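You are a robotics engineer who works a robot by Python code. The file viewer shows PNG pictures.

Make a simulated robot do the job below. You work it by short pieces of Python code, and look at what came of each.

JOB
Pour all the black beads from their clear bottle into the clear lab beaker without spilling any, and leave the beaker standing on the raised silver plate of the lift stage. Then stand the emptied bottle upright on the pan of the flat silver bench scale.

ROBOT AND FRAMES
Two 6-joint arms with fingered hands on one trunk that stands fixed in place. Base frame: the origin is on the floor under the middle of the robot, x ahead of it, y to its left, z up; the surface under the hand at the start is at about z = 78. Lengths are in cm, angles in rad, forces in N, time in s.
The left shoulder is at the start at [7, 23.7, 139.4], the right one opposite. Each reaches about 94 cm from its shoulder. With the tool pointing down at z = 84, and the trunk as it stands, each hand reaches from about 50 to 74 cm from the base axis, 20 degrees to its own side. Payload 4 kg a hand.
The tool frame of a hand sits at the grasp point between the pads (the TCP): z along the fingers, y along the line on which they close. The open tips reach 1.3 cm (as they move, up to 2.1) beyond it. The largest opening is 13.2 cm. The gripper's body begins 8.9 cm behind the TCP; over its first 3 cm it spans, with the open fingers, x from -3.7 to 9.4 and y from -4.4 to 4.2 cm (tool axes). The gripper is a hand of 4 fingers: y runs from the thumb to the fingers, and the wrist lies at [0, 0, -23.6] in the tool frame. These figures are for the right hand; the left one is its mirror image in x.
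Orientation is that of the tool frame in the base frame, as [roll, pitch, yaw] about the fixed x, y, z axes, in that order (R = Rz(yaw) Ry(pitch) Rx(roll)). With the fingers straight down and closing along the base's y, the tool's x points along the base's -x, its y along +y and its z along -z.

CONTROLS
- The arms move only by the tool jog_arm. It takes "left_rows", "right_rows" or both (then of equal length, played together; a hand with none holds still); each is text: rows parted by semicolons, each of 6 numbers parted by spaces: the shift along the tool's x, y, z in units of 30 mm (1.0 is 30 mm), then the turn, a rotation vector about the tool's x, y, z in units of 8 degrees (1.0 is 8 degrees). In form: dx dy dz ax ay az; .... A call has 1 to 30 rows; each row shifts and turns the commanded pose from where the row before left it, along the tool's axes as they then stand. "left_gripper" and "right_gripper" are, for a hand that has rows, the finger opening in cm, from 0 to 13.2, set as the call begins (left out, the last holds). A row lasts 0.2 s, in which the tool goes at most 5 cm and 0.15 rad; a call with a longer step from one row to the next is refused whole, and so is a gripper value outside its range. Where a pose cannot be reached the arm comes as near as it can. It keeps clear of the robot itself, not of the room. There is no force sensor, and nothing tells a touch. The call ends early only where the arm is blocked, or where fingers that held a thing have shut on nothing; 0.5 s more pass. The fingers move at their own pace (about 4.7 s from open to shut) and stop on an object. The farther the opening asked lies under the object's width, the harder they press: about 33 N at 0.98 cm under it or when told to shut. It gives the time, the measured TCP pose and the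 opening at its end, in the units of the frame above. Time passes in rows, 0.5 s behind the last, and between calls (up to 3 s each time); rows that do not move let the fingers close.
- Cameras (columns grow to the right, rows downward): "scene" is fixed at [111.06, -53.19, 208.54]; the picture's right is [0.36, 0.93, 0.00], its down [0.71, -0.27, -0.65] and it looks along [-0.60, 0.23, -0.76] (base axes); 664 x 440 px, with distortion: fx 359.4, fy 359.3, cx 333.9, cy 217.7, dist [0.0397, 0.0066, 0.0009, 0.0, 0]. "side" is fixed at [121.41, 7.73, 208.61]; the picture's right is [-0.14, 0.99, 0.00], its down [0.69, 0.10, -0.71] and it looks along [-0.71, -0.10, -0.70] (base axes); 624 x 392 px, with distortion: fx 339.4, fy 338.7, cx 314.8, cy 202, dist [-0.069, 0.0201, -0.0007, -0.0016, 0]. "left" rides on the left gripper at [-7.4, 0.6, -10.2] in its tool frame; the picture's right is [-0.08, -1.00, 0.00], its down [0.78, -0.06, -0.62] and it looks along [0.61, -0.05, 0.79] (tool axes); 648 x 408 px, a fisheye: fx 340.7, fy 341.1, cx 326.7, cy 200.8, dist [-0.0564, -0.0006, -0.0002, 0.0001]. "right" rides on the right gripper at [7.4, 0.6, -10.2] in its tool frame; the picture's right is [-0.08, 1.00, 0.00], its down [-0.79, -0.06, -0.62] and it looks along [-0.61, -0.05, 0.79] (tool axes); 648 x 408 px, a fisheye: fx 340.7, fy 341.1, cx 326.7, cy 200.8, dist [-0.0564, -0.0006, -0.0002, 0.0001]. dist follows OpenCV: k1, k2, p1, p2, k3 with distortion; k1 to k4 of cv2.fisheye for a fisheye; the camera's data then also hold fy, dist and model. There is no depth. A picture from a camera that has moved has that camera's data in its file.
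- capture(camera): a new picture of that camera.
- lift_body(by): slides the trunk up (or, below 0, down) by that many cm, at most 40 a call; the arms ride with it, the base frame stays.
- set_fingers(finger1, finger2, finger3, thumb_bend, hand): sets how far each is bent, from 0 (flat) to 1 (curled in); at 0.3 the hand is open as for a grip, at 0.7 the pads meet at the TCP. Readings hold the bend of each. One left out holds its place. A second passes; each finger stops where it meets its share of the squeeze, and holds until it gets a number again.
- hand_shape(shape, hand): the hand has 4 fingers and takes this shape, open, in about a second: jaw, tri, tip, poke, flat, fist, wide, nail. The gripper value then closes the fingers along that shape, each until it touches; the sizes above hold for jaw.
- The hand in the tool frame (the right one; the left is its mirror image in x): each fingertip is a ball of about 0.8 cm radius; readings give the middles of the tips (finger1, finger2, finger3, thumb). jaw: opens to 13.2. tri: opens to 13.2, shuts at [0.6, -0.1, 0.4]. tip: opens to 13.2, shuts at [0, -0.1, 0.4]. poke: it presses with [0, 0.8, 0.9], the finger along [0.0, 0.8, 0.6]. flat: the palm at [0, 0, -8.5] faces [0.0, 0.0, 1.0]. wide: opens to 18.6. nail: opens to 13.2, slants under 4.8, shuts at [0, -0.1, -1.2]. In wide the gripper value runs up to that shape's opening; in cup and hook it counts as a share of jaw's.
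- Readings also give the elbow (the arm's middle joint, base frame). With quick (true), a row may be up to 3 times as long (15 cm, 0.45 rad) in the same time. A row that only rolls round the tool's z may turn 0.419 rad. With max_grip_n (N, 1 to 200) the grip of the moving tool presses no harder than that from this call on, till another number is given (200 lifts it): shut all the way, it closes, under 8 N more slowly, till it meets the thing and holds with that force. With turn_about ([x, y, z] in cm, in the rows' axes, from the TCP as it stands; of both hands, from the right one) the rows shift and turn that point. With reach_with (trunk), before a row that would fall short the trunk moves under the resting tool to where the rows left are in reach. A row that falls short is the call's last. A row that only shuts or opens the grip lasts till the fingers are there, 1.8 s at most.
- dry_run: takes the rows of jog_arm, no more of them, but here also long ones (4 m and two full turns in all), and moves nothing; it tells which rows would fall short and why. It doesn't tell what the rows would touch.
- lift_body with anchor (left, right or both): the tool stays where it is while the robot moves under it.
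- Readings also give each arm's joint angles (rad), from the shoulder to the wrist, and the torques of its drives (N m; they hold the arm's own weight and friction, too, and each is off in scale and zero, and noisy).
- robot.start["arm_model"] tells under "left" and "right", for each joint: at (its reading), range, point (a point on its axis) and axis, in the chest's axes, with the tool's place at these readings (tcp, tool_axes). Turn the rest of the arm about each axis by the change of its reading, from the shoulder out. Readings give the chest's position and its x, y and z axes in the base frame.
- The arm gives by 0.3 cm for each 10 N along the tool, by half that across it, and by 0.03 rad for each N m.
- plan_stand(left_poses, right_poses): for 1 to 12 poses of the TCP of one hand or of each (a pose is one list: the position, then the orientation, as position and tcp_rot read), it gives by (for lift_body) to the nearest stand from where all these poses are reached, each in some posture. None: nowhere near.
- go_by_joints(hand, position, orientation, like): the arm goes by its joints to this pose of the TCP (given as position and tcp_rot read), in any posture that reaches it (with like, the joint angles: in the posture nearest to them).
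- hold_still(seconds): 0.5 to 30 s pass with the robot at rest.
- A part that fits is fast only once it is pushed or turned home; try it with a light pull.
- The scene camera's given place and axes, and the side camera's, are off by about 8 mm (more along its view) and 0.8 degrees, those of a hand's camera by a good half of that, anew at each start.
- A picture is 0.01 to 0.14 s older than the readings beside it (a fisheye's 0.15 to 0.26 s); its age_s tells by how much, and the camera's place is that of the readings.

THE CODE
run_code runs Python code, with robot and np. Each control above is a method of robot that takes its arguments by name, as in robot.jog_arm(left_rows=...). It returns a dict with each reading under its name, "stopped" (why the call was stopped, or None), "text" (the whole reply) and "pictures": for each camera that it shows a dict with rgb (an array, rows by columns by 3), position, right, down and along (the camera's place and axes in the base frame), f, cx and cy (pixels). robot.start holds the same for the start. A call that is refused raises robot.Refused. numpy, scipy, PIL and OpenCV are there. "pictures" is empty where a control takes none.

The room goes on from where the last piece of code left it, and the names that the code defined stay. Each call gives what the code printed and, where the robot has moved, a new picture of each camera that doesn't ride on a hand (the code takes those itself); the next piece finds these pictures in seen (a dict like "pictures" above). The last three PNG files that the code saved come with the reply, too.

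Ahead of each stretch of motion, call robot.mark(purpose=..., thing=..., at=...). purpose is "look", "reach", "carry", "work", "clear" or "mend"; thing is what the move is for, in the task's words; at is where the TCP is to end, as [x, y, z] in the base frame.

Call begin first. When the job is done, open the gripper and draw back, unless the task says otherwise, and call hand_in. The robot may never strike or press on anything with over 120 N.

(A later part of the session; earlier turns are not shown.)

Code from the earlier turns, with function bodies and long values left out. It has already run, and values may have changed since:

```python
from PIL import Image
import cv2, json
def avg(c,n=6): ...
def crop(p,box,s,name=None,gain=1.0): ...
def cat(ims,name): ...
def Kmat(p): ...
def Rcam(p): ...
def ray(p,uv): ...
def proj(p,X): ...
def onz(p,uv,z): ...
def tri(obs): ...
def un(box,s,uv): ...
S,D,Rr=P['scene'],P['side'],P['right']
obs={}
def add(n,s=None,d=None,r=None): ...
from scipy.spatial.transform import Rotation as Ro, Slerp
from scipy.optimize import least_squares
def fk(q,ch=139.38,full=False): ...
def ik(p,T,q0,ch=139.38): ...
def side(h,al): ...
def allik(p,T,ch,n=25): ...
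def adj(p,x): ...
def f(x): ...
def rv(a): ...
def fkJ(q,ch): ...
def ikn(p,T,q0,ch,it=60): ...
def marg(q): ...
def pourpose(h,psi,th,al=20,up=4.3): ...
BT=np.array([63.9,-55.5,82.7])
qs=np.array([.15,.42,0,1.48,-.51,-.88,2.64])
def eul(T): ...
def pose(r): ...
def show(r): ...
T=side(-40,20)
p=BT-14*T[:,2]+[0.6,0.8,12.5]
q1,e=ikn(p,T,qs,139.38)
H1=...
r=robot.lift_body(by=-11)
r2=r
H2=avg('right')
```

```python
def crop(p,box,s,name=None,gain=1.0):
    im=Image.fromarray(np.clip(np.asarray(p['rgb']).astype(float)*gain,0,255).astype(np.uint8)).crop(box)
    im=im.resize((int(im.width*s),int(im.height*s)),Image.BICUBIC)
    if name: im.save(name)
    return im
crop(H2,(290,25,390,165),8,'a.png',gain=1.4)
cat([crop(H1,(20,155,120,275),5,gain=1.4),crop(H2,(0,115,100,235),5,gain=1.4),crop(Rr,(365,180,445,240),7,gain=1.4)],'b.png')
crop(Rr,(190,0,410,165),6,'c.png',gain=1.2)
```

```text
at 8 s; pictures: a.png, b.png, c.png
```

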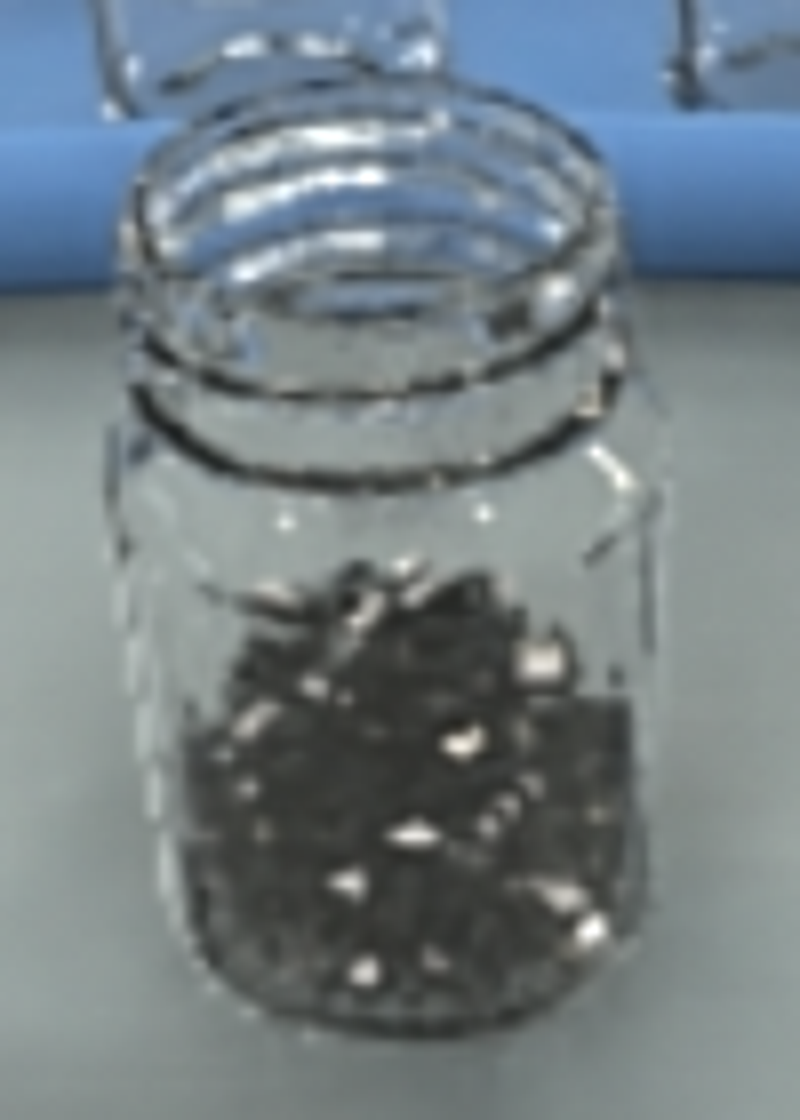

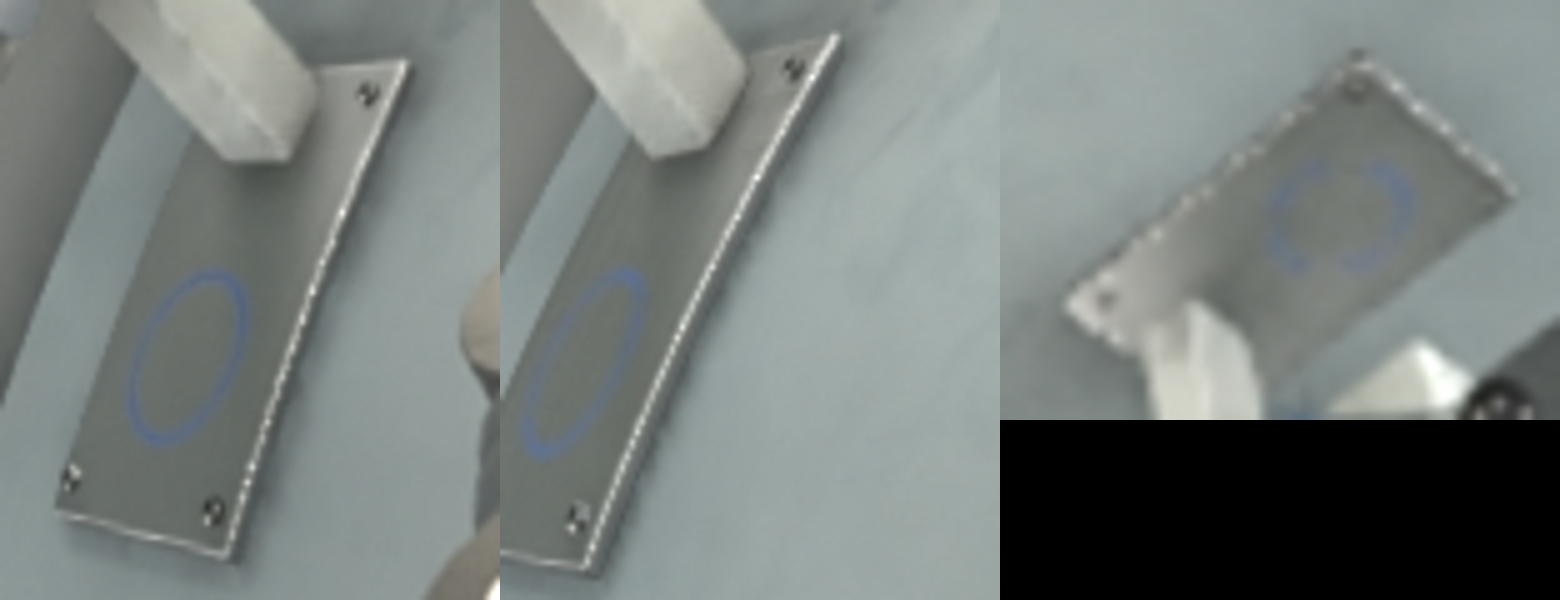

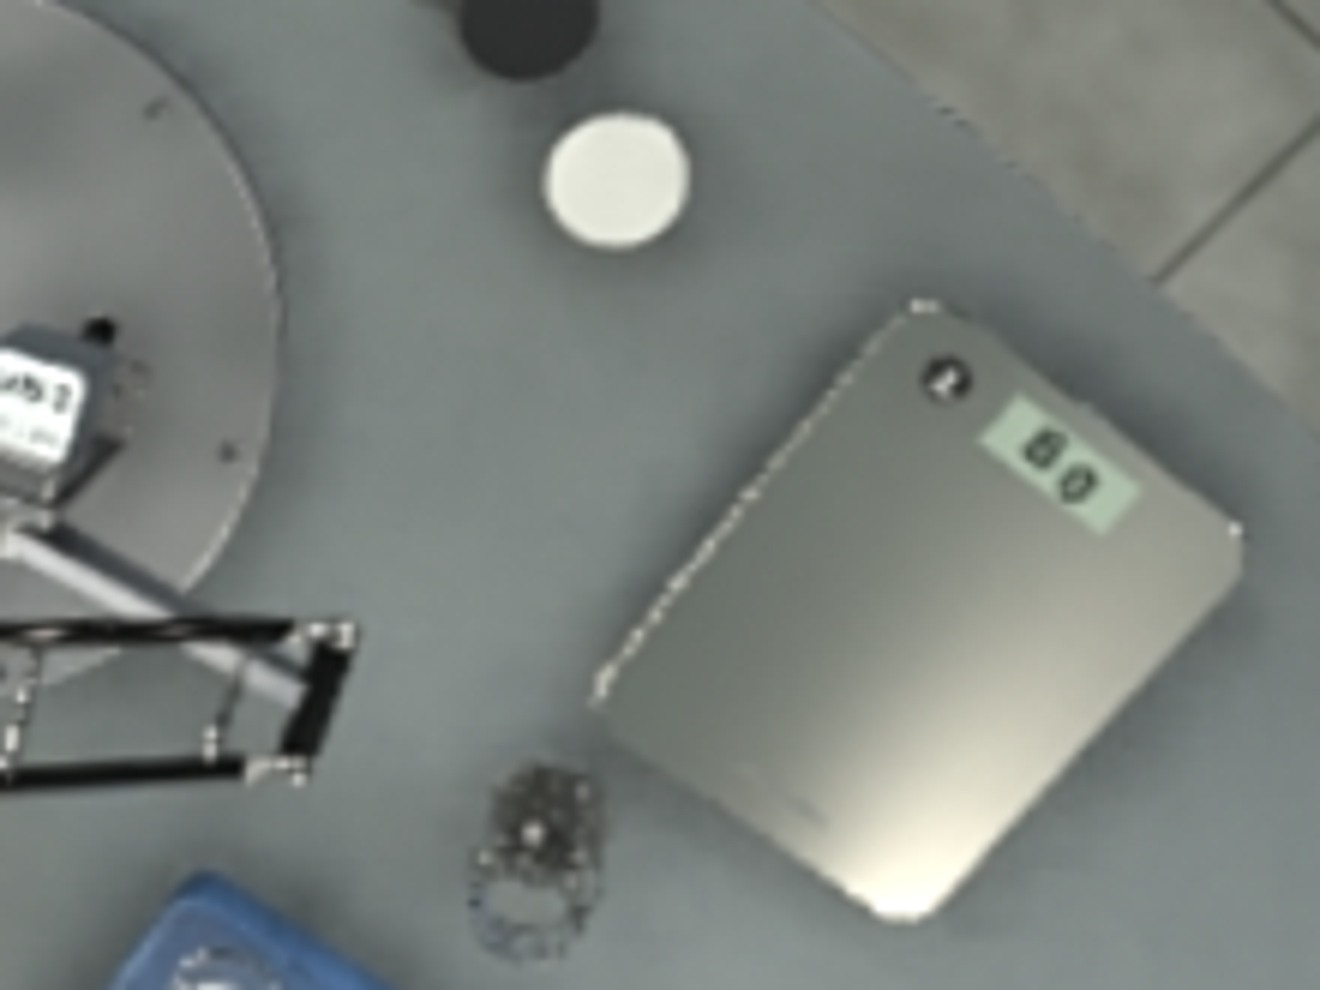

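```python
V={'S':S,'D':D,'R0':Rr,'H1':H1,'H2':H2}
O={n:{k:np.array(u,float) for k,u in zip(('S','D','R0'),obs[n]) if u is not None} for n in obs}
for n in ['sc2','sc4','sc1','sc3']: O.pop(n)
h=lambda u,v:un((0,0),2,(u,v))
O['scrF']={'H1':un((20,155),5,(368,93)),'H2':un((0,115),5,(293,68)),'R0':un((365,180),7,(105,298))}
O['scrN']={'H1':un((20,155),5,(214,512)),'H2':un((0,115),5,(77,518)),'R0':un((365,180),7,(355,88))}
O['ring']={'H1':un((20,155),5,(189,358)),'H2':un((0,115),5,(86,364)),'R0':un((365,180),7,(343,215))}
O['mouth'].update(H1=un((300,120),9,(385,275)),H2=un((290,25),8,(368,195)))
O['blue'].update(H1=un((215,0),6,(663,293)),R0=un((180,130),8,(548,582)))
O['whitecap'].update(H1=un((215,0),6,(258,318)),R0=un((180,130),8,(768,722)))
O['sc4']={'H1':h(724,486),'H2':h(731,356),'R0':un((190,0),6,(592,700))}
O['elbow1b'].update(H1=h(955,277),H2=h(1027,42));O['elbow1a'].update(H2=h(1145,155))
print(onz(H1,h(1203,626),79),onz(Rr,un((190,0),6,(228,452)),79))
O['bscr']={'H1':h(1203,626),'R0':un((190,0),6,(228,452))}
def adjh(p,x):
    q=dict(p);R0=Rcam(p);R=R0@rv(x[3:]);q['position']=p['position']+R0@x[:3];q['right'],q['down'],q['along']=R.T;return q
def BA(verbose=True):
    global HX,C,XX
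    names=list(O);X0=np.array([tri([(V[k],u) for k,u in O[n].items()])[0] for n in names]);hk=[k for k in V if k not in('S','D')];n0=18+6*len(hk)
    def cams(x):
        c={'S':adj(S,x[:6]),'D':adj(D,x[6:12])}
        for i,k in enumerate(hk):c[k]=adjh(V[k],x[12:18]+x[18+6*i:24+6*i])
        return c
    def f(x):
        c=cams(x);X=x[n0:].reshape(-1,3);r=[]
        for k in V:
            ii=[j for j,n in enumerate(names) if k in O[n]]
            r+=list(((proj(c[k],X[ii])-np.array([O[names[j]][k] for j in ii]))/0.6).ravel())
        for i,(a,b) in enumerate([(.55,.5),(.55,.5),(.3,.28)]+[(.05,.12)]*len(hk)):
            r+=list(x[6*i:6*i+3]/a)+list(x[6*i+3:6*i+6]/np.radians(b))
        return np.array(r)
    s=least_squares(f,np.r_[np.zeros(n0),X0.ravel()],loss='soft_l1',x_scale='jac')
    HX=s.x[12:18];C=cams(s.x);XX=dict(zip(names,s.x[n0:].reshape(-1,3)))
    print(s.cost,[(s.x[6*i:6*i+3],np.degrees(s.x[6*i+3:6*i+6])) for i in range(3)])
    if verbose:
        for n in names:print(n,XX[n],{k:(proj(C[k],XX[n])-u).round(1).tolist() for k,u in O[n].items()})
BA()
```

```text
[ 31.67 -66.06  79.  ] [ 46.36 -65.7   79.  ]
89.2953954502662 [(array([0.37, 0.09, 0.9 ]), array([ 0.27, -0.35, -0.38])), (array([-0.17, -0.02, -0.03]), array([ 0.03,  0.2 , -0.38])), (array([ 0.11, -0.76,  0.09]), array([-0.61, -0.03, -0.33]))]
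A [ 41.36 -86.31 109.91] {'S': [-0.2, -0.1], 'D': [0.0, 0.0], 'R0': [0.2, 0.0]}
B [ 34.44 -76.52 109.73] {'S': [0.1, 0.1], 'D': [-0.7, -0.4], 'R0': [0.2, -0.1]}
C [ 44.21 -69.71 109.92] {'S': [-0.1, -0.3], 'D': [-0.4, 0.3], 'R0': [0.1, -0.0]}
Dd [ 51.01 -79.73 109.71] {'S': [-0.3, -0.1], 'D': [0.1, 0.0], 'R0': [0.2, 0.0]}
rim [ 43.11 -75.2  119.09] {'S': [-0.1, -0.0], 'D': [0.2, 0.2], 'R0': [-0.0, 0.0]}
white [ 37.94 -49.61  78.79] {'S': [-0.2, -0.0], 'D': [-0.1, 0.1], 'R0': [0.1, -0.0]}
black [ 31.41 -51.92  78.98] {'S': [0.0, 0.0], 'D': [0.0, -0.0]}
scbtn [ 46.63 -38.26  79.23] {'S': [0.1, -0.2], 'D': [0.2, 0.1], 'R0': [-0.2, 0.1]}
scdisp [ 50.44 -34.13  79.21] {'S': [0.1, -0.1], 'D': [-0.0, 0.1], 'R0': [-0.1, -0.0]}
mouth [ 64.36 -55.52  86.81] {'S': [0.0, 0.0], 'D': [-0.1, -0.6], 'R0': [-0.6, 0.4], 'H1': [-0.3, 0.2], 'H2': [0.1, 0.0]}
blue [ 77.71 -65.11  87.38] {'S': [-0.4, -0.2], 'D': [-0.2, -0.1], 'R0': [-0.2, 0.2], 'H1': [-0.3, 0.2]}
whitecap [ 83.81 -58.96  87.39] {'S': [0.1, 0.1], 'D': [-0.2, -0.2], 'R0': [-0.2, -0.3], 'H1': [-0.2, -0.0]}
elbow1a [ 50.18 -59.08  91.54] {'S': [0.8, 0.4], 'D': [0.8, -0.1], 'R0': [-0.5, -0.1], 'H2': [0.0, -0.0]}
elbow1b [ 55.05 -61.81  91.43] {'S': [1.1, 1.1], 'D': [0.5, 0.5], 'R0': [-1.2, 0.1], 'H1': [-0.2, 0.3], 'H2': [0.3, -0.2]}
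scrF [ 94.65 -30.55  78.69] {'H1': [0.3, -0.2], 'H2': [-0.1, 0.0], 'R0': [0.4, -0.1]}
scrN [ 83.8  -20.77  79.16] {'H1': [0.6, -0.1], 'H2': [-0.3, 0.0], 'R0': [0.3, 0.1]}
ring [ 91.18 -20.5   78.26] {'H1': [0.2, -0.2], 'H2': [-0.2, 0.2], 'R0': [0.1, -0.0]}
sc4 [ 58.78 -52.81  79.77] {'H1': [0.4, 0.0], 'H2': [-0.2, 0.1], 'R0': [0.1, 0.5]}
bscr [ 42.19 -52.41  97.79] {'H1': [0.0, -0.3], 'R0': [40.1, -1.7]}
at 8 s; pictures: none, as the robot has not moved
```

```python
O['bscr']['R0']=un((190,0),6,(155,108));O.pop('sc4')
BA()
def circ(c,r,n=60,R=np.eye(3)):
    a=np.linspace(0,2*np.pi,n);return np.array(c)+(np.c_[np.cos(a),np.sin(a),0*a]*r)@R.T
def over(p,box,s,curves,name=None,gain=1.3):
    im=np.array(crop(p,box,s,gain=gain))
    for cu in curves:
        u=(proj(p,cu).reshape(-1,2)-box[:2]+.5)*s-.5
        for a in u:
            if np.all(np.abs(a)<5000):cv2.circle(im,(int(a[0]),int(a[1])),1,(255,0,0),-1)
    im=Image.fromarray(im)
    if name:im.save(name)
    return im
m=XX['mouth']
cur=[circ(m,2.15),circ([m[0],m[1],78.0],2.4),circ([m[0],m[1],84],2.55)]
cat([over(C['H1'],(300,120,390,250),7,cur),over(C['H2'],(290,25,390,165),7,cur)],'a.png')
# scale edges at trial heights
for z in (79,79.5,80):
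    print(z,'far',[ (onz(C[k],u,z)[:2]@[.74,-.673]).round(2) for k,u in [('H1',h(480,476)),('H1',h(680,474)),('H2',h(420,352)),('H2',h(680,341)),('R0',un((190,0),6,(850,893))),('R0',un((190,0),6,(650,760)))]],
      'right',[ (onz(C[k],u,z)[:2]@[.673,.74]).round(2) for k,u in [('H1',h(734,530)),('H1',h(741,780)),('H2',h(746,420)),('H2',h(761,780)),('R0',un((190,0),6,(680,575))),('R0',un((190,0),6,(840,375)))]])
```

```text
18.378532409177154 [(array([0.4 , 0.07, 1.02]), array([ 0.34, -0.35, -0.31])), (array([-0.11,  0.04,  0.06]), array([ 0.09,  0.24, -0.32])), (array([-0.08, -0.47,  0.08]), array([-0.37,  0.12, -0.21]))]
A [ 41.38 -86.3  109.9 ] {'S': [-0.2, -0.1], 'D': [0.0, 0.0], 'R0': [0.2, 0.0]}
B [ 34.47 -76.52 109.78] {'S': [0.0, 0.0], 'D': [-0.8, -0.4], 'R0': [0.2, -0.1]}
C [ 44.23 -69.7  109.98] {'S': [-0.1, -0.3], 'D': [-0.5, 0.2], 'R0': [0.2, -0.1]}
Dd [ 51.01 -79.71 109.69] {'S': [-0.4, -0.1], 'D': [0.1, -0.0], 'R0': [0.2, 0.0]}
rim [ 43.14 -75.19 119.15] {'S': [-0.1, -0.0], 'D': [0.1, 0.1], 'R0': [0.0, 0.0]}
white [ 37.88 -49.54  78.77] {'S': [-0.2, -0.1], 'D': [-0.0, 0.1], 'R0': [0.1, 0.0]}
black [ 31.36 -51.86  78.98] {'S': [0.0, 0.0], 'D': [0.0, -0.0]}
scbtn [ 46.59 -38.18  79.24] {'S': [0.1, -0.2], 'D': [0.2, 0.1], 'R0': [-0.2, 0.1]}
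scdisp [ 50.39 -34.04  79.23] {'S': [0.1, -0.1], 'D': [-0.0, 0.1], 'R0': [-0.1, -0.0]}
mouth [ 64.35 -55.39  86.69] {'S': [0.2, 0.1], 'D': [0.0, -0.4], 'R0': [-0.2, 0.3], 'H1': [-0.2, 0.0], 'H2': [0.2, 0.1]}
blue [ 77.7  -65.04  87.32] {'S': [-0.5, -0.3], 'D': [-0.2, -0.1], 'R0': [-0.2, 0.5], 'H1': [-0.2, 0.3]}
whitecap [ 83.8  -58.88  87.34] {'S': [0.1, 0.1], 'D': [-0.2, -0.2], 'R0': [-0.0, -0.1], 'H1': [-0.1, 0.0]}
elbow1a [ 50.1  -59.07  91.36] {'S': [0.7, 0.5], 'D': [0.8, 0.1], 'R0': [-0.4, -0.7], 'H2': [-0.0, -0.1]}
elbow1b [ 54.98 -61.65  91.33] {'S': [1.4, 0.9], 'D': [0.8, 0.5], 'R0': [-0.6, -0.3], 'H1': [-0.1, 0.0], 'H2': [0.2, -0.2]}
scrF [ 94.65 -30.5   78.63] {'H1': [0.4, -0.0], 'H2': [-0.2, -0.0], 'R0': [0.3, 0.1]}
scrN [ 83.93 -20.64  78.98] {'H1': [0.6, -0.1], 'H2': [-0.3, 0.0], 'R0': [0.3, 0.1]}
ring [ 91.31 -20.4   78.1 ] {'H1': [0.3, -0.2], 'H2': [-0.2, 0.2], 'R0': [-0.0, 0.1]}
bscr [ 32.12 -65.94  79.77] {'H1': [0.0, -0.0], 'R0': [0.1, -0.1]}
79 far [np.float64(79.88), np.float64(79.93), np.float64(80.09), np.float64(80.13), np.float64(79.88), np.float64(79.94)] right [np.float64(0.17), np.float64(0.04), np.float64(0.13), np.float64(0.02), np.float64(0.14), np.float64(-0.05)]
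79.5 far [np.float64(79.64), np.float64(79.69), np.float64(79.71), np.float64(79.75), np.float64(79.66), np.float64(79.72)] right [np.float64(0.2), np.float64(0.07), np.float64(0.17), np.float64(0.06), np.float64(0.06), np.float64(-0.14)]
80 far [np.float64(79.4), np.float64(79.45), np.float64(79.34), np.float64(79.38), np.float64(79.44), np.float64(79.5)] right [np.float64(0.22), np.float64(0.1), np.float64(0.2), np.float64(0.11), np.float64(-0.03), np.float64(-0.22)]
at 8 s; pictures: a.png
```

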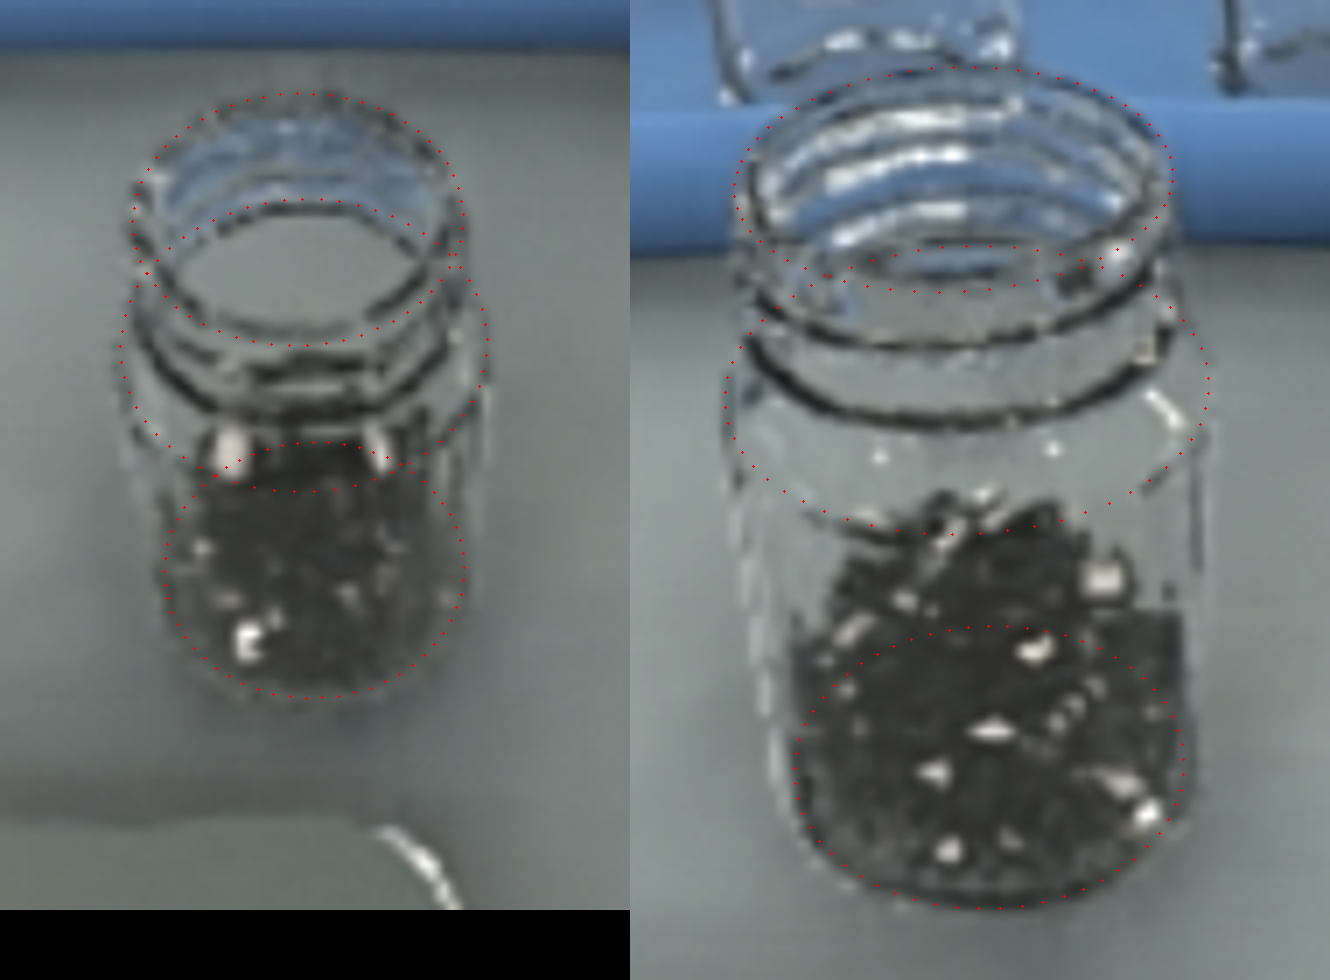

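```python
cmd=[np.array([54.45,-46.25,88.97]),side(-40.1,19.85)]
def rows_for(poses,start=None):
    p,T=start or cmd;out=[]
    for pp,TT in poses:
        d=T.T@(pp-p)/3.0;a=np.degrees(Ro.from_matrix(T.T@TT).as_rotvec())/8
        out.append(' '.join('%.4f'%v for v in np.r_[d,a]));p,T=pp,TT
    return '; '.join(out)
def play(poses,**kw):
    global cmd
    r=robot.jog_arm(right_rows=rows_for(poses),**kw);show(r)
    cmd=[poses[-1][0].copy(),poses[-1][1].copy()];p,T=pose(r)
    print('dev',p-cmd[0],np.degrees(Ro.from_matrix(T@cmd[1].T).as_rotvec()))
    return r
def ease(n): t=np.arange(1,n+1)/n;return t*t*(3-2*t)
def line(p1,T1,n,start=None):
    p0,T0=start or cmd;w=Ro.from_matrix(T1@T0.T).as_rotvec()
    return [(p0+(p1-p0)*s,rv(w*s)@T0) for s in ease(n)]
Tg=side(-40,19);pg=np.array([64.35,-55.4,81.8])-0.8*Tg[:,2]
path=line(pg,Tg,9)
print(pg,robot.dry_run(right_rows=rows_for(path))['text'])
robot.mark(purpose='reach',thing='clear bottle with the black beads',at=pg.tolist())
r=play(path,right_gripper=8.5);print(r['right_fingertips'])
H3=avg('right');m=XX['mouth']
over(adjh(H3,HX),(0,0,648,408),2,cur+[pose(r)[0]+np.array(r['right_fingertips'])@pose(r)[1].T],'a.png',gain=1.2)
```

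```text
[ 63.77 -54.91  82.06] every row is in reach
right fingertips at the last pose, as now bent (base frame): [[59.9, -61.3, 84.1], [59.3, -60.9, 81.9], [58.8, -60.4, 79.7], [68.8, -49.4, 81.9]]
{'stopped': None, 'time_s': 10.2, 'right_position': [63.78, -54.97, 81.9], 'right_tcp_rot': [-3.14, -1.235, -0.699], 'right_gripper_width': 8.39, 'right_joint angles': [0.087, 0.384, 0.0, 1.384, -0.747, -0.661, 2.84], 'chest position': [0.03, -0.04, 128.46]}
dev [ 0.01 -0.06 -0.16] [0.18 0.16 0.04]
[[2.26, 5.09, 0.49], [0.01, 5.0, 0.48], [-2.31, 5.02, 0.5], [-0.07, -5.12, 0.4]]
right std 3.015835698834675
at 10 s; pictures: scene, side, a.png
```

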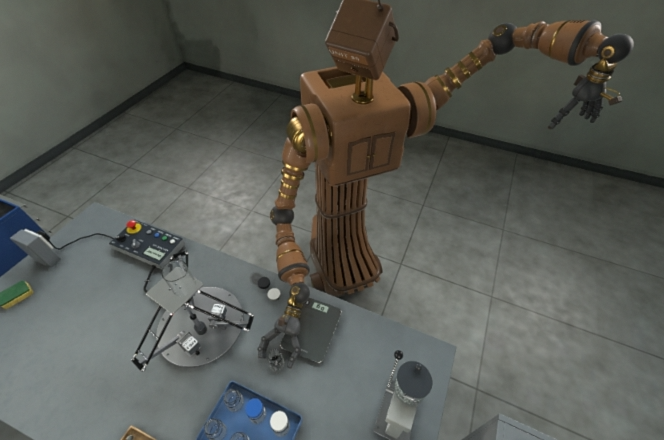

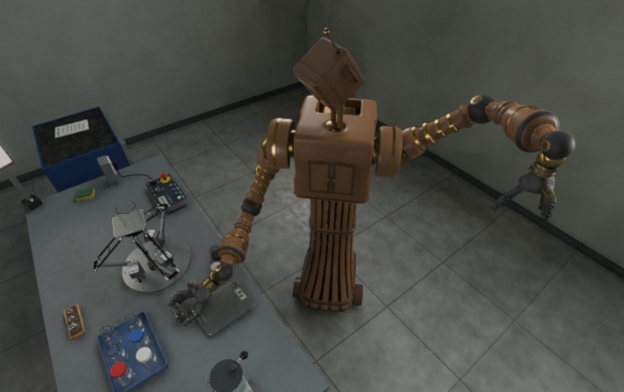

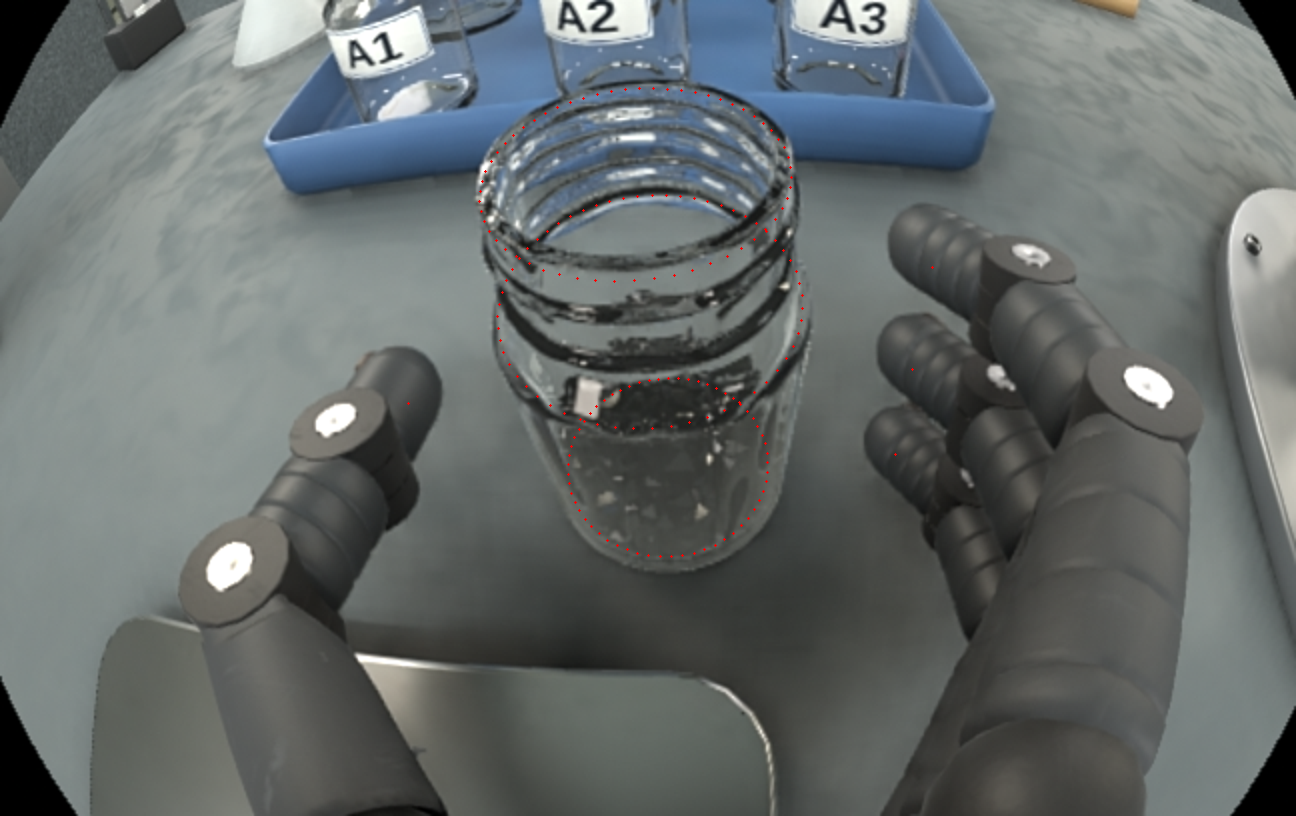

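```python
r3=r;V['H3']=H3
KN=[]  # known points: (view, X, uv)
for k,rr,uvs in [('H3',r3,[(927,243),(912,348),(896,438),(403,384)]),('H2',r2,[(1034,241),(1010,341),(988,427),(307,391)])]:
    p,T=pose(rr)
    for t,u in zip(rr['right_fingertips'],uvs):KN.append((k,p+T@np.array(t),h(*u)))
O['mouth']['H3']=h(637,170)
def BA(verbose=True):
    global HX,C,XX
    names=list(O);X0=np.array([tri([(V[k],u) for k,u in O[n].items()])[0] for n in names]);hk=[k for k in V if k not in('S','D')];n0=18+6*len(hk)
    def cams(x):
        c={'S':adj(S,x[:6]),'D':adj(D,x[6:12])}
        for i,k in enumerate(hk):c[k]=adjh(V[k],x[12:18]+x[18+6*i:24+6*i])
        return c
    def f(x):
        c=cams(x);X=x[n0:].reshape(-1,3);r=[]
        for k in V:
            ii=[j for j,n in enumerate(names) if k in O[n]]
            r+=list(((proj(c[k],X[ii])-np.array([O[names[j]][k] for j in ii]))/0.6).ravel())
        for k,Xk,u in KN:r+=list((proj(adjh(V[k],x[12:18]),Xk)-u)/3)
        for i,(a,b) in enumerate([(.55,.5),(.55,.5),(.3,.28)]+[(.05,.12)]*len(hk)):
            r+=list(x[6*i:6*i+3]/a)+list(x[6*i+3:6*i+6]/np.radians(b))
        return np.array(r)
    s=least_squares(f,np.r_[np.zeros(n0),X0.ravel()],loss='soft_l1',x_scale='jac')
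    HX=s.x[12:18];C=cams(s.x);XX=dict(zip(names,s.x[n0:].reshape(-1,3)))
    print(s.cost,[(s.x[6*i:6*i+3],np.degrees(s.x[6*i+3:6*i+6])) for i in range(3)])
    if verbose:
        for n in names:print(n,XX[n],{k:(proj(C[k],XX[n])-u).round(1).tolist() for k,u in O[n].items()})
BA()
print([(proj(C[k],X)-u).round(1).tolist() for k,X,u in KN])
m=XX['mouth'];p,T=pose(r3)
for z in (m[2],84,81.8,79.6,77.5):print(z,T.T@(np.array([m[0],m[1],z])-p))
cur=[circ(m,2.15),circ([m[0],m[1],77.8],2.5),circ([m[0],m[1],83.7],2.6)]
cat([over(C['H2'],(290,25,390,165),6,cur),over(C['H3'],(220,20,430,300),3,cur)],'a.png')
for z in (79,79.3,79.6):
    print(z,'far',np.array([ (onz(C[k],u,z)[:2]@[.74,-.673]) for k,u in [('H1',h(480,476)),('H1',h(680,474)),('H2',h(420,352)),('H2',h(680,341)),('H3',h(400,656)),('H3',h(660,671)),('R0',un((190,0),6,(850,893))),('R0',un((190,0),6,(650,760)))]]))
```

```text
23.18993110221802 [(array([0.39, 0.03, 0.99]), array([ 0.36, -0.3 , -0.43])), (array([-0.07,  0.09,  0.15]), array([ 0.14,  0.28, -0.38])), (array([-0.02, -0.07,  0.09]), array([-0.12,  0.12, -0.03]))]
A [ 41.21 -86.16 109.92] {'S': [-0.2, -0.1], 'D': [0.0, -0.0], 'R0': [0.2, 0.0]}
B [ 34.35 -76.37 109.86] {'S': [0.0, 0.0], 'D': [-0.9, -0.5], 'R0': [0.3, -0.1]}
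C [ 44.12 -69.57 110.04] {'S': [-0.1, -0.3], 'D': [-0.6, 0.2], 'R0': [0.2, -0.1]}
Dd [ 50.85 -79.59 109.68] {'S': [-0.3, -0.1], 'D': [0.1, -0.0], 'R0': [0.2, 0.0]}
rim [ 43.06 -75.03 119.24] {'S': [-0.1, -0.0], 'D': [0.0, 0.0], 'R0': [0.0, 0.0]}
white [ 37.67 -49.36  78.67] {'S': [-0.2, -0.1], 'D': [0.0, 0.1], 'R0': [0.1, 0.0]}
black [ 31.18 -51.68  78.94] {'S': [-0.0, -0.0], 'D': [-0.0, 0.0]}
scbtn [ 46.43 -38.    79.18] {'S': [0.2, -0.2], 'D': [0.2, 0.1], 'R0': [-0.3, 0.1]}
scdisp [ 50.25 -33.87  79.18] {'S': [0.1, -0.2], 'D': [-0.0, 0.1], 'R0': [-0.1, -0.0]}
mouth [ 64.15 -55.31  86.43] {'S': [0.2, 0.2], 'D': [0.1, -0.3], 'R0': [-0.2, -0.0], 'H1': [-0.2, 0.1], 'H2': [0.3, 0.3], 'H3': [-0.1, -0.1]}
blue [ 77.5  -65.    87.14] {'S': [-0.5, -0.3], 'D': [-0.2, -0.2], 'R0': [-0.2, 0.6], 'H1': [-0.2, 0.4]}
whitecap [ 83.61 -58.84  87.17] {'S': [-0.0, 0.1], 'D': [-0.2, -0.3], 'R0': [-0.0, 0.1], 'H1': [-0.1, 0.1]}
elbow1a [ 49.83 -58.97  91.08] {'S': [0.7, 0.6], 'D': [1.0, 0.2], 'R0': [-0.4, -1.6], 'H2': [-0.0, -0.1]}
elbow1b [ 54.72 -61.57  91.08] {'S': [1.3, 0.9], 'D': [0.9, 0.6], 'R0': [-0.6, -1.0], 'H1': [-0.1, 0.0], 'H2': [0.1, -0.2]}
scrF [ 94.32 -30.52  78.61] {'H1': [0.5, 0.0], 'H2': [-0.2, -0.1], 'R0': [0.3, 0.1]}
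scrN [ 83.82 -20.57  78.81] {'H1': [0.6, -0.1], 'H2': [-0.3, 0.0], 'R0': [0.3, 0.1]}
ring [ 91.11 -20.39  78.01] {'H1': [0.2, -0.1], 'H2': [-0.2, 0.2], 'R0': [-0.1, 0.1]}
bscr [ 31.83 -65.82  79.43] {'H1': [0.0, -0.1], 'R0': [0.2, -0.2]}
[[0.9, 3.9], [-1.0, 2.7], [-0.7, 1.4], [1.9, 3.2], [-0.4, 1.7], [1.2, 0.4], [1.6, 0.2], [-0.2, -1.4]]
86.43438803221227 [ 4.45  0.02 -1.02]
84 [ 2.15  0.02 -0.22]
81.8 [0.07 0.03 0.5 ]
79.6 [-2.01  0.03  1.23]
77.5 [-3.99  0.03  1.92]
79 far [79.59 79.6  79.72 79.72 79.43 79.43 79.61 79.65]
79.3 far [79.44 79.46 79.5  79.5  79.38 79.38 79.48 79.52]
79.6 far [79.3  79.31 79.27 79.27 79.33 79.33 79.35 79.39]
at 10 s; pictures: a.png
```

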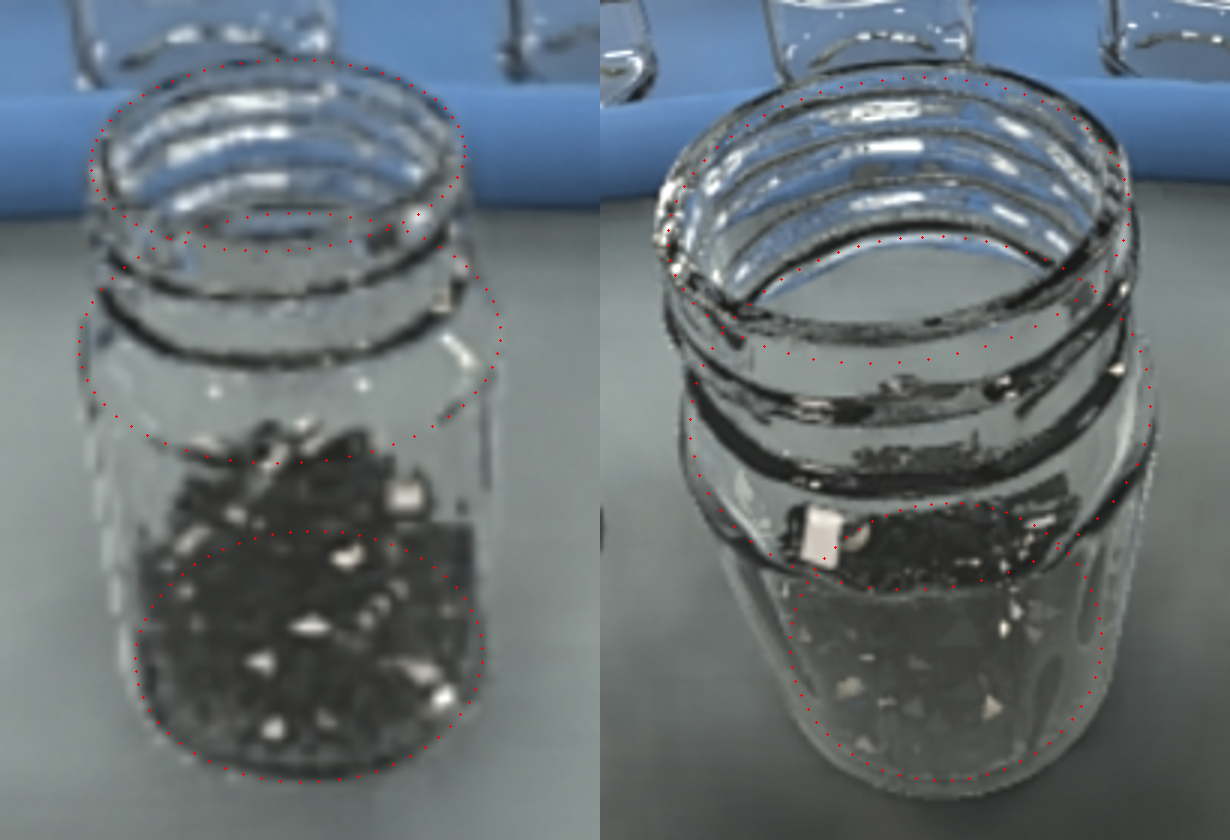

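```python
pg2=cmd[0]+0.35*np.array([.766,-.643,0])
robot.mark(purpose='reach',thing='clear bottle with the black beads',at=pg2.tolist())
r=play([(pg2,Tg)]*8,right_gripper=0,max_grip_n=22);print(r['right_fingertips'],r['right_bend'],r['right_joint torques']);r4=r
H4=avg('right')
cur=[circ([64.15,-55.31,86.6],2.2),circ([m[0],m[1],77.8],2.6),circ([m[0],m[1],83.7],2.65)]
over(adjh(H4,HX),(0,0,648,408),2,cur+[pose(r)[0]+np.array(r['right_fingertips'])@pose(r)[1].T],'a.png',gain=1.2)
```

```text
{'stopped': None, 'time_s': 12.3, 'right_position': [64.19, -55.1, 81.97], 'right_tcp_rot': [-3.14, -1.235, -0.697], 'right_gripper_width': 4.61, 'right_joint angles': [0.099, 0.382, 0.0, 1.368, -0.749, -0.653, 2.838], 'chest position': [0.03, -0.04, 128.46]}
dev [ 0.15  0.04 -0.09] [0.18 0.16 0.15]
[[2.33, 2.67, 0.5], [-0.01, 2.95, 0.48], [-2.29, 2.83, 0.58], [-0.03, -3.54, 0.29]] [0.58, 0.58, 0.57, 0.54] [12.09, 7.67, -0.24, 7.26, -0.51, 0.14, -0.08]
right std 5.49607618512507
at 12 s; pictures: scene, side, a.png
```

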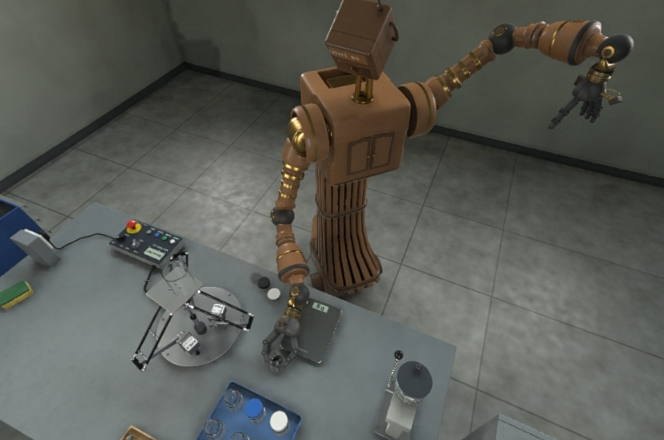

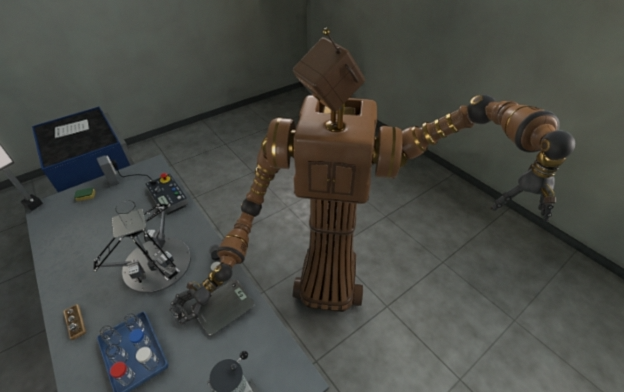

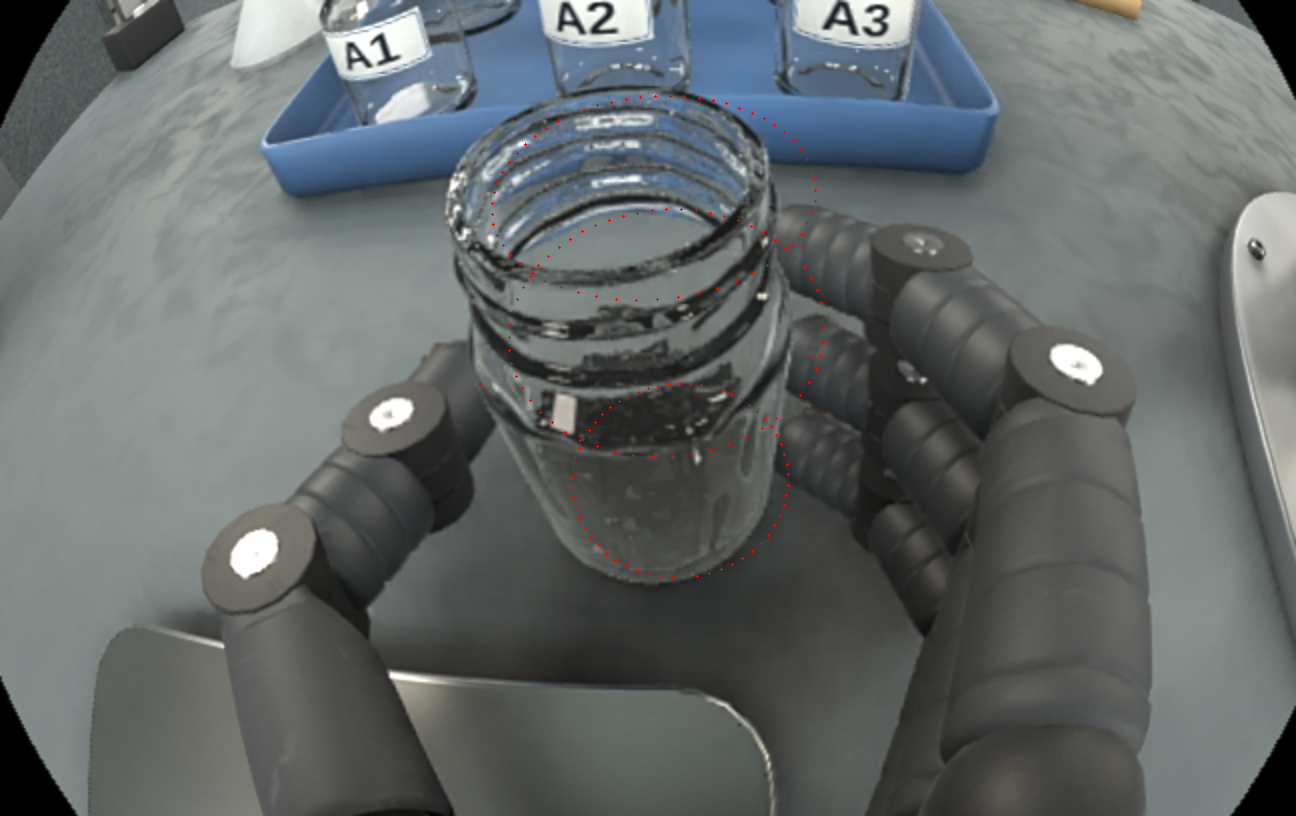

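```python
robot.mark(purpose='carry',thing='clear bottle with the black beads',at=[39,-75,125])
r=robot.lift_body(by=17);show(r);print(r['right_fingertips'],r['trunk travel left (down, up)']);r5=r
H5=avg('right');crop(H5,(0,0,648,408),2,'a.png',gain=1.2)
```

```text
{'stopped': None, 'time_s': 15.0, 'right_position': [64.03, -55.14, 98.91], 'right_tcp_rot': [-3.138, -1.234, -0.701], 'right_gripper_width': 4.46, 'right_joint angles': [0.094, 0.386, 0.0, 1.377, -0.742, -0.658, 2.836], 'chest position': [0.17, -0.09, 145.45]}
[[2.33, 2.67, 0.5], [0.03, 2.85, 0.48], [-2.29, 2.83, 0.58], [0.07, -3.39, 0.36]] [-93.6, 0.4]
right std 3.7188335157436296
at 15 s; pictures: scene, side, a.png
```

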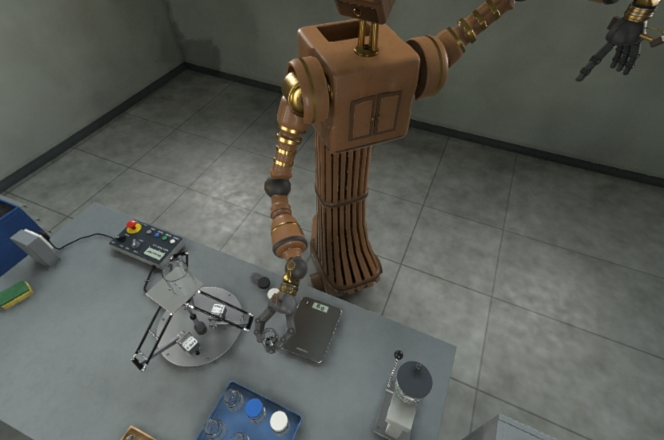

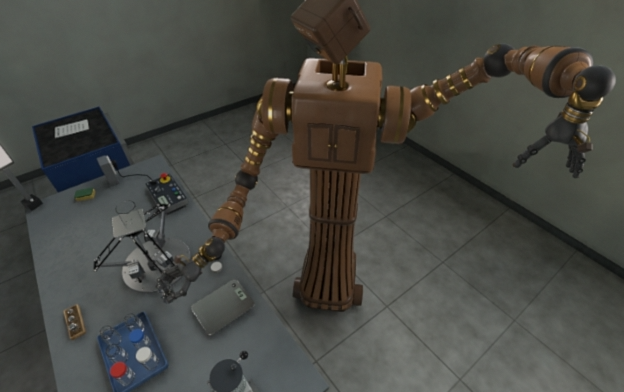

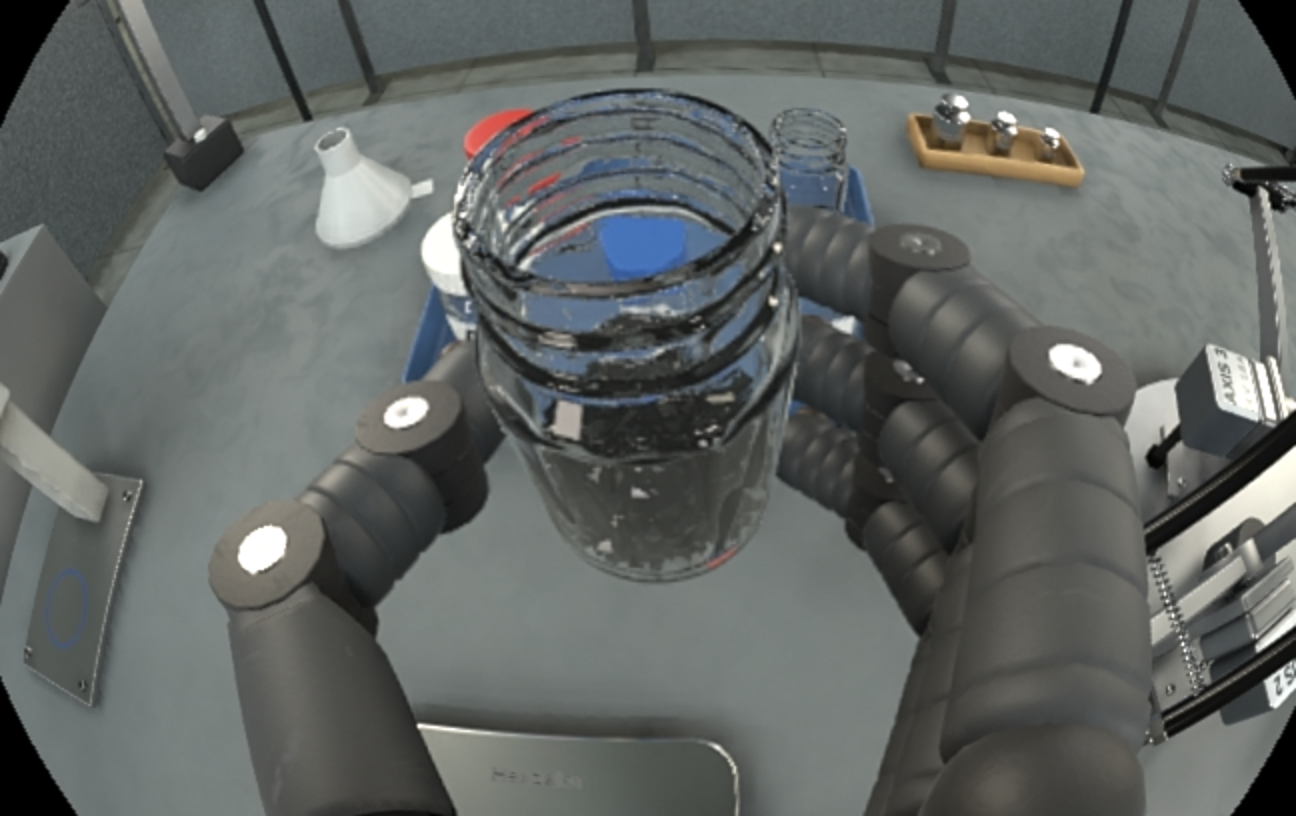

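```python
H5b=avg('right',10)
crop(H3,(210,25,430,305),4,'a.png',gain=1.3);crop(H5b,(210,25,430,305),4,'b.png',gain=1.3)
print(np.abs(H5b['rgb']-H5['rgb'])[40:290,220:400].mean(),np.abs(H5b['rgb']-H5['rgb'])[300:350,220:400].mean(),robot.capture(camera='right')['text'][:200])
```

```text
right std 4.217687070056871
0.3583345679012346 0.3724419753086421 taken
at 15 s; pictures: a.png, b.png
```

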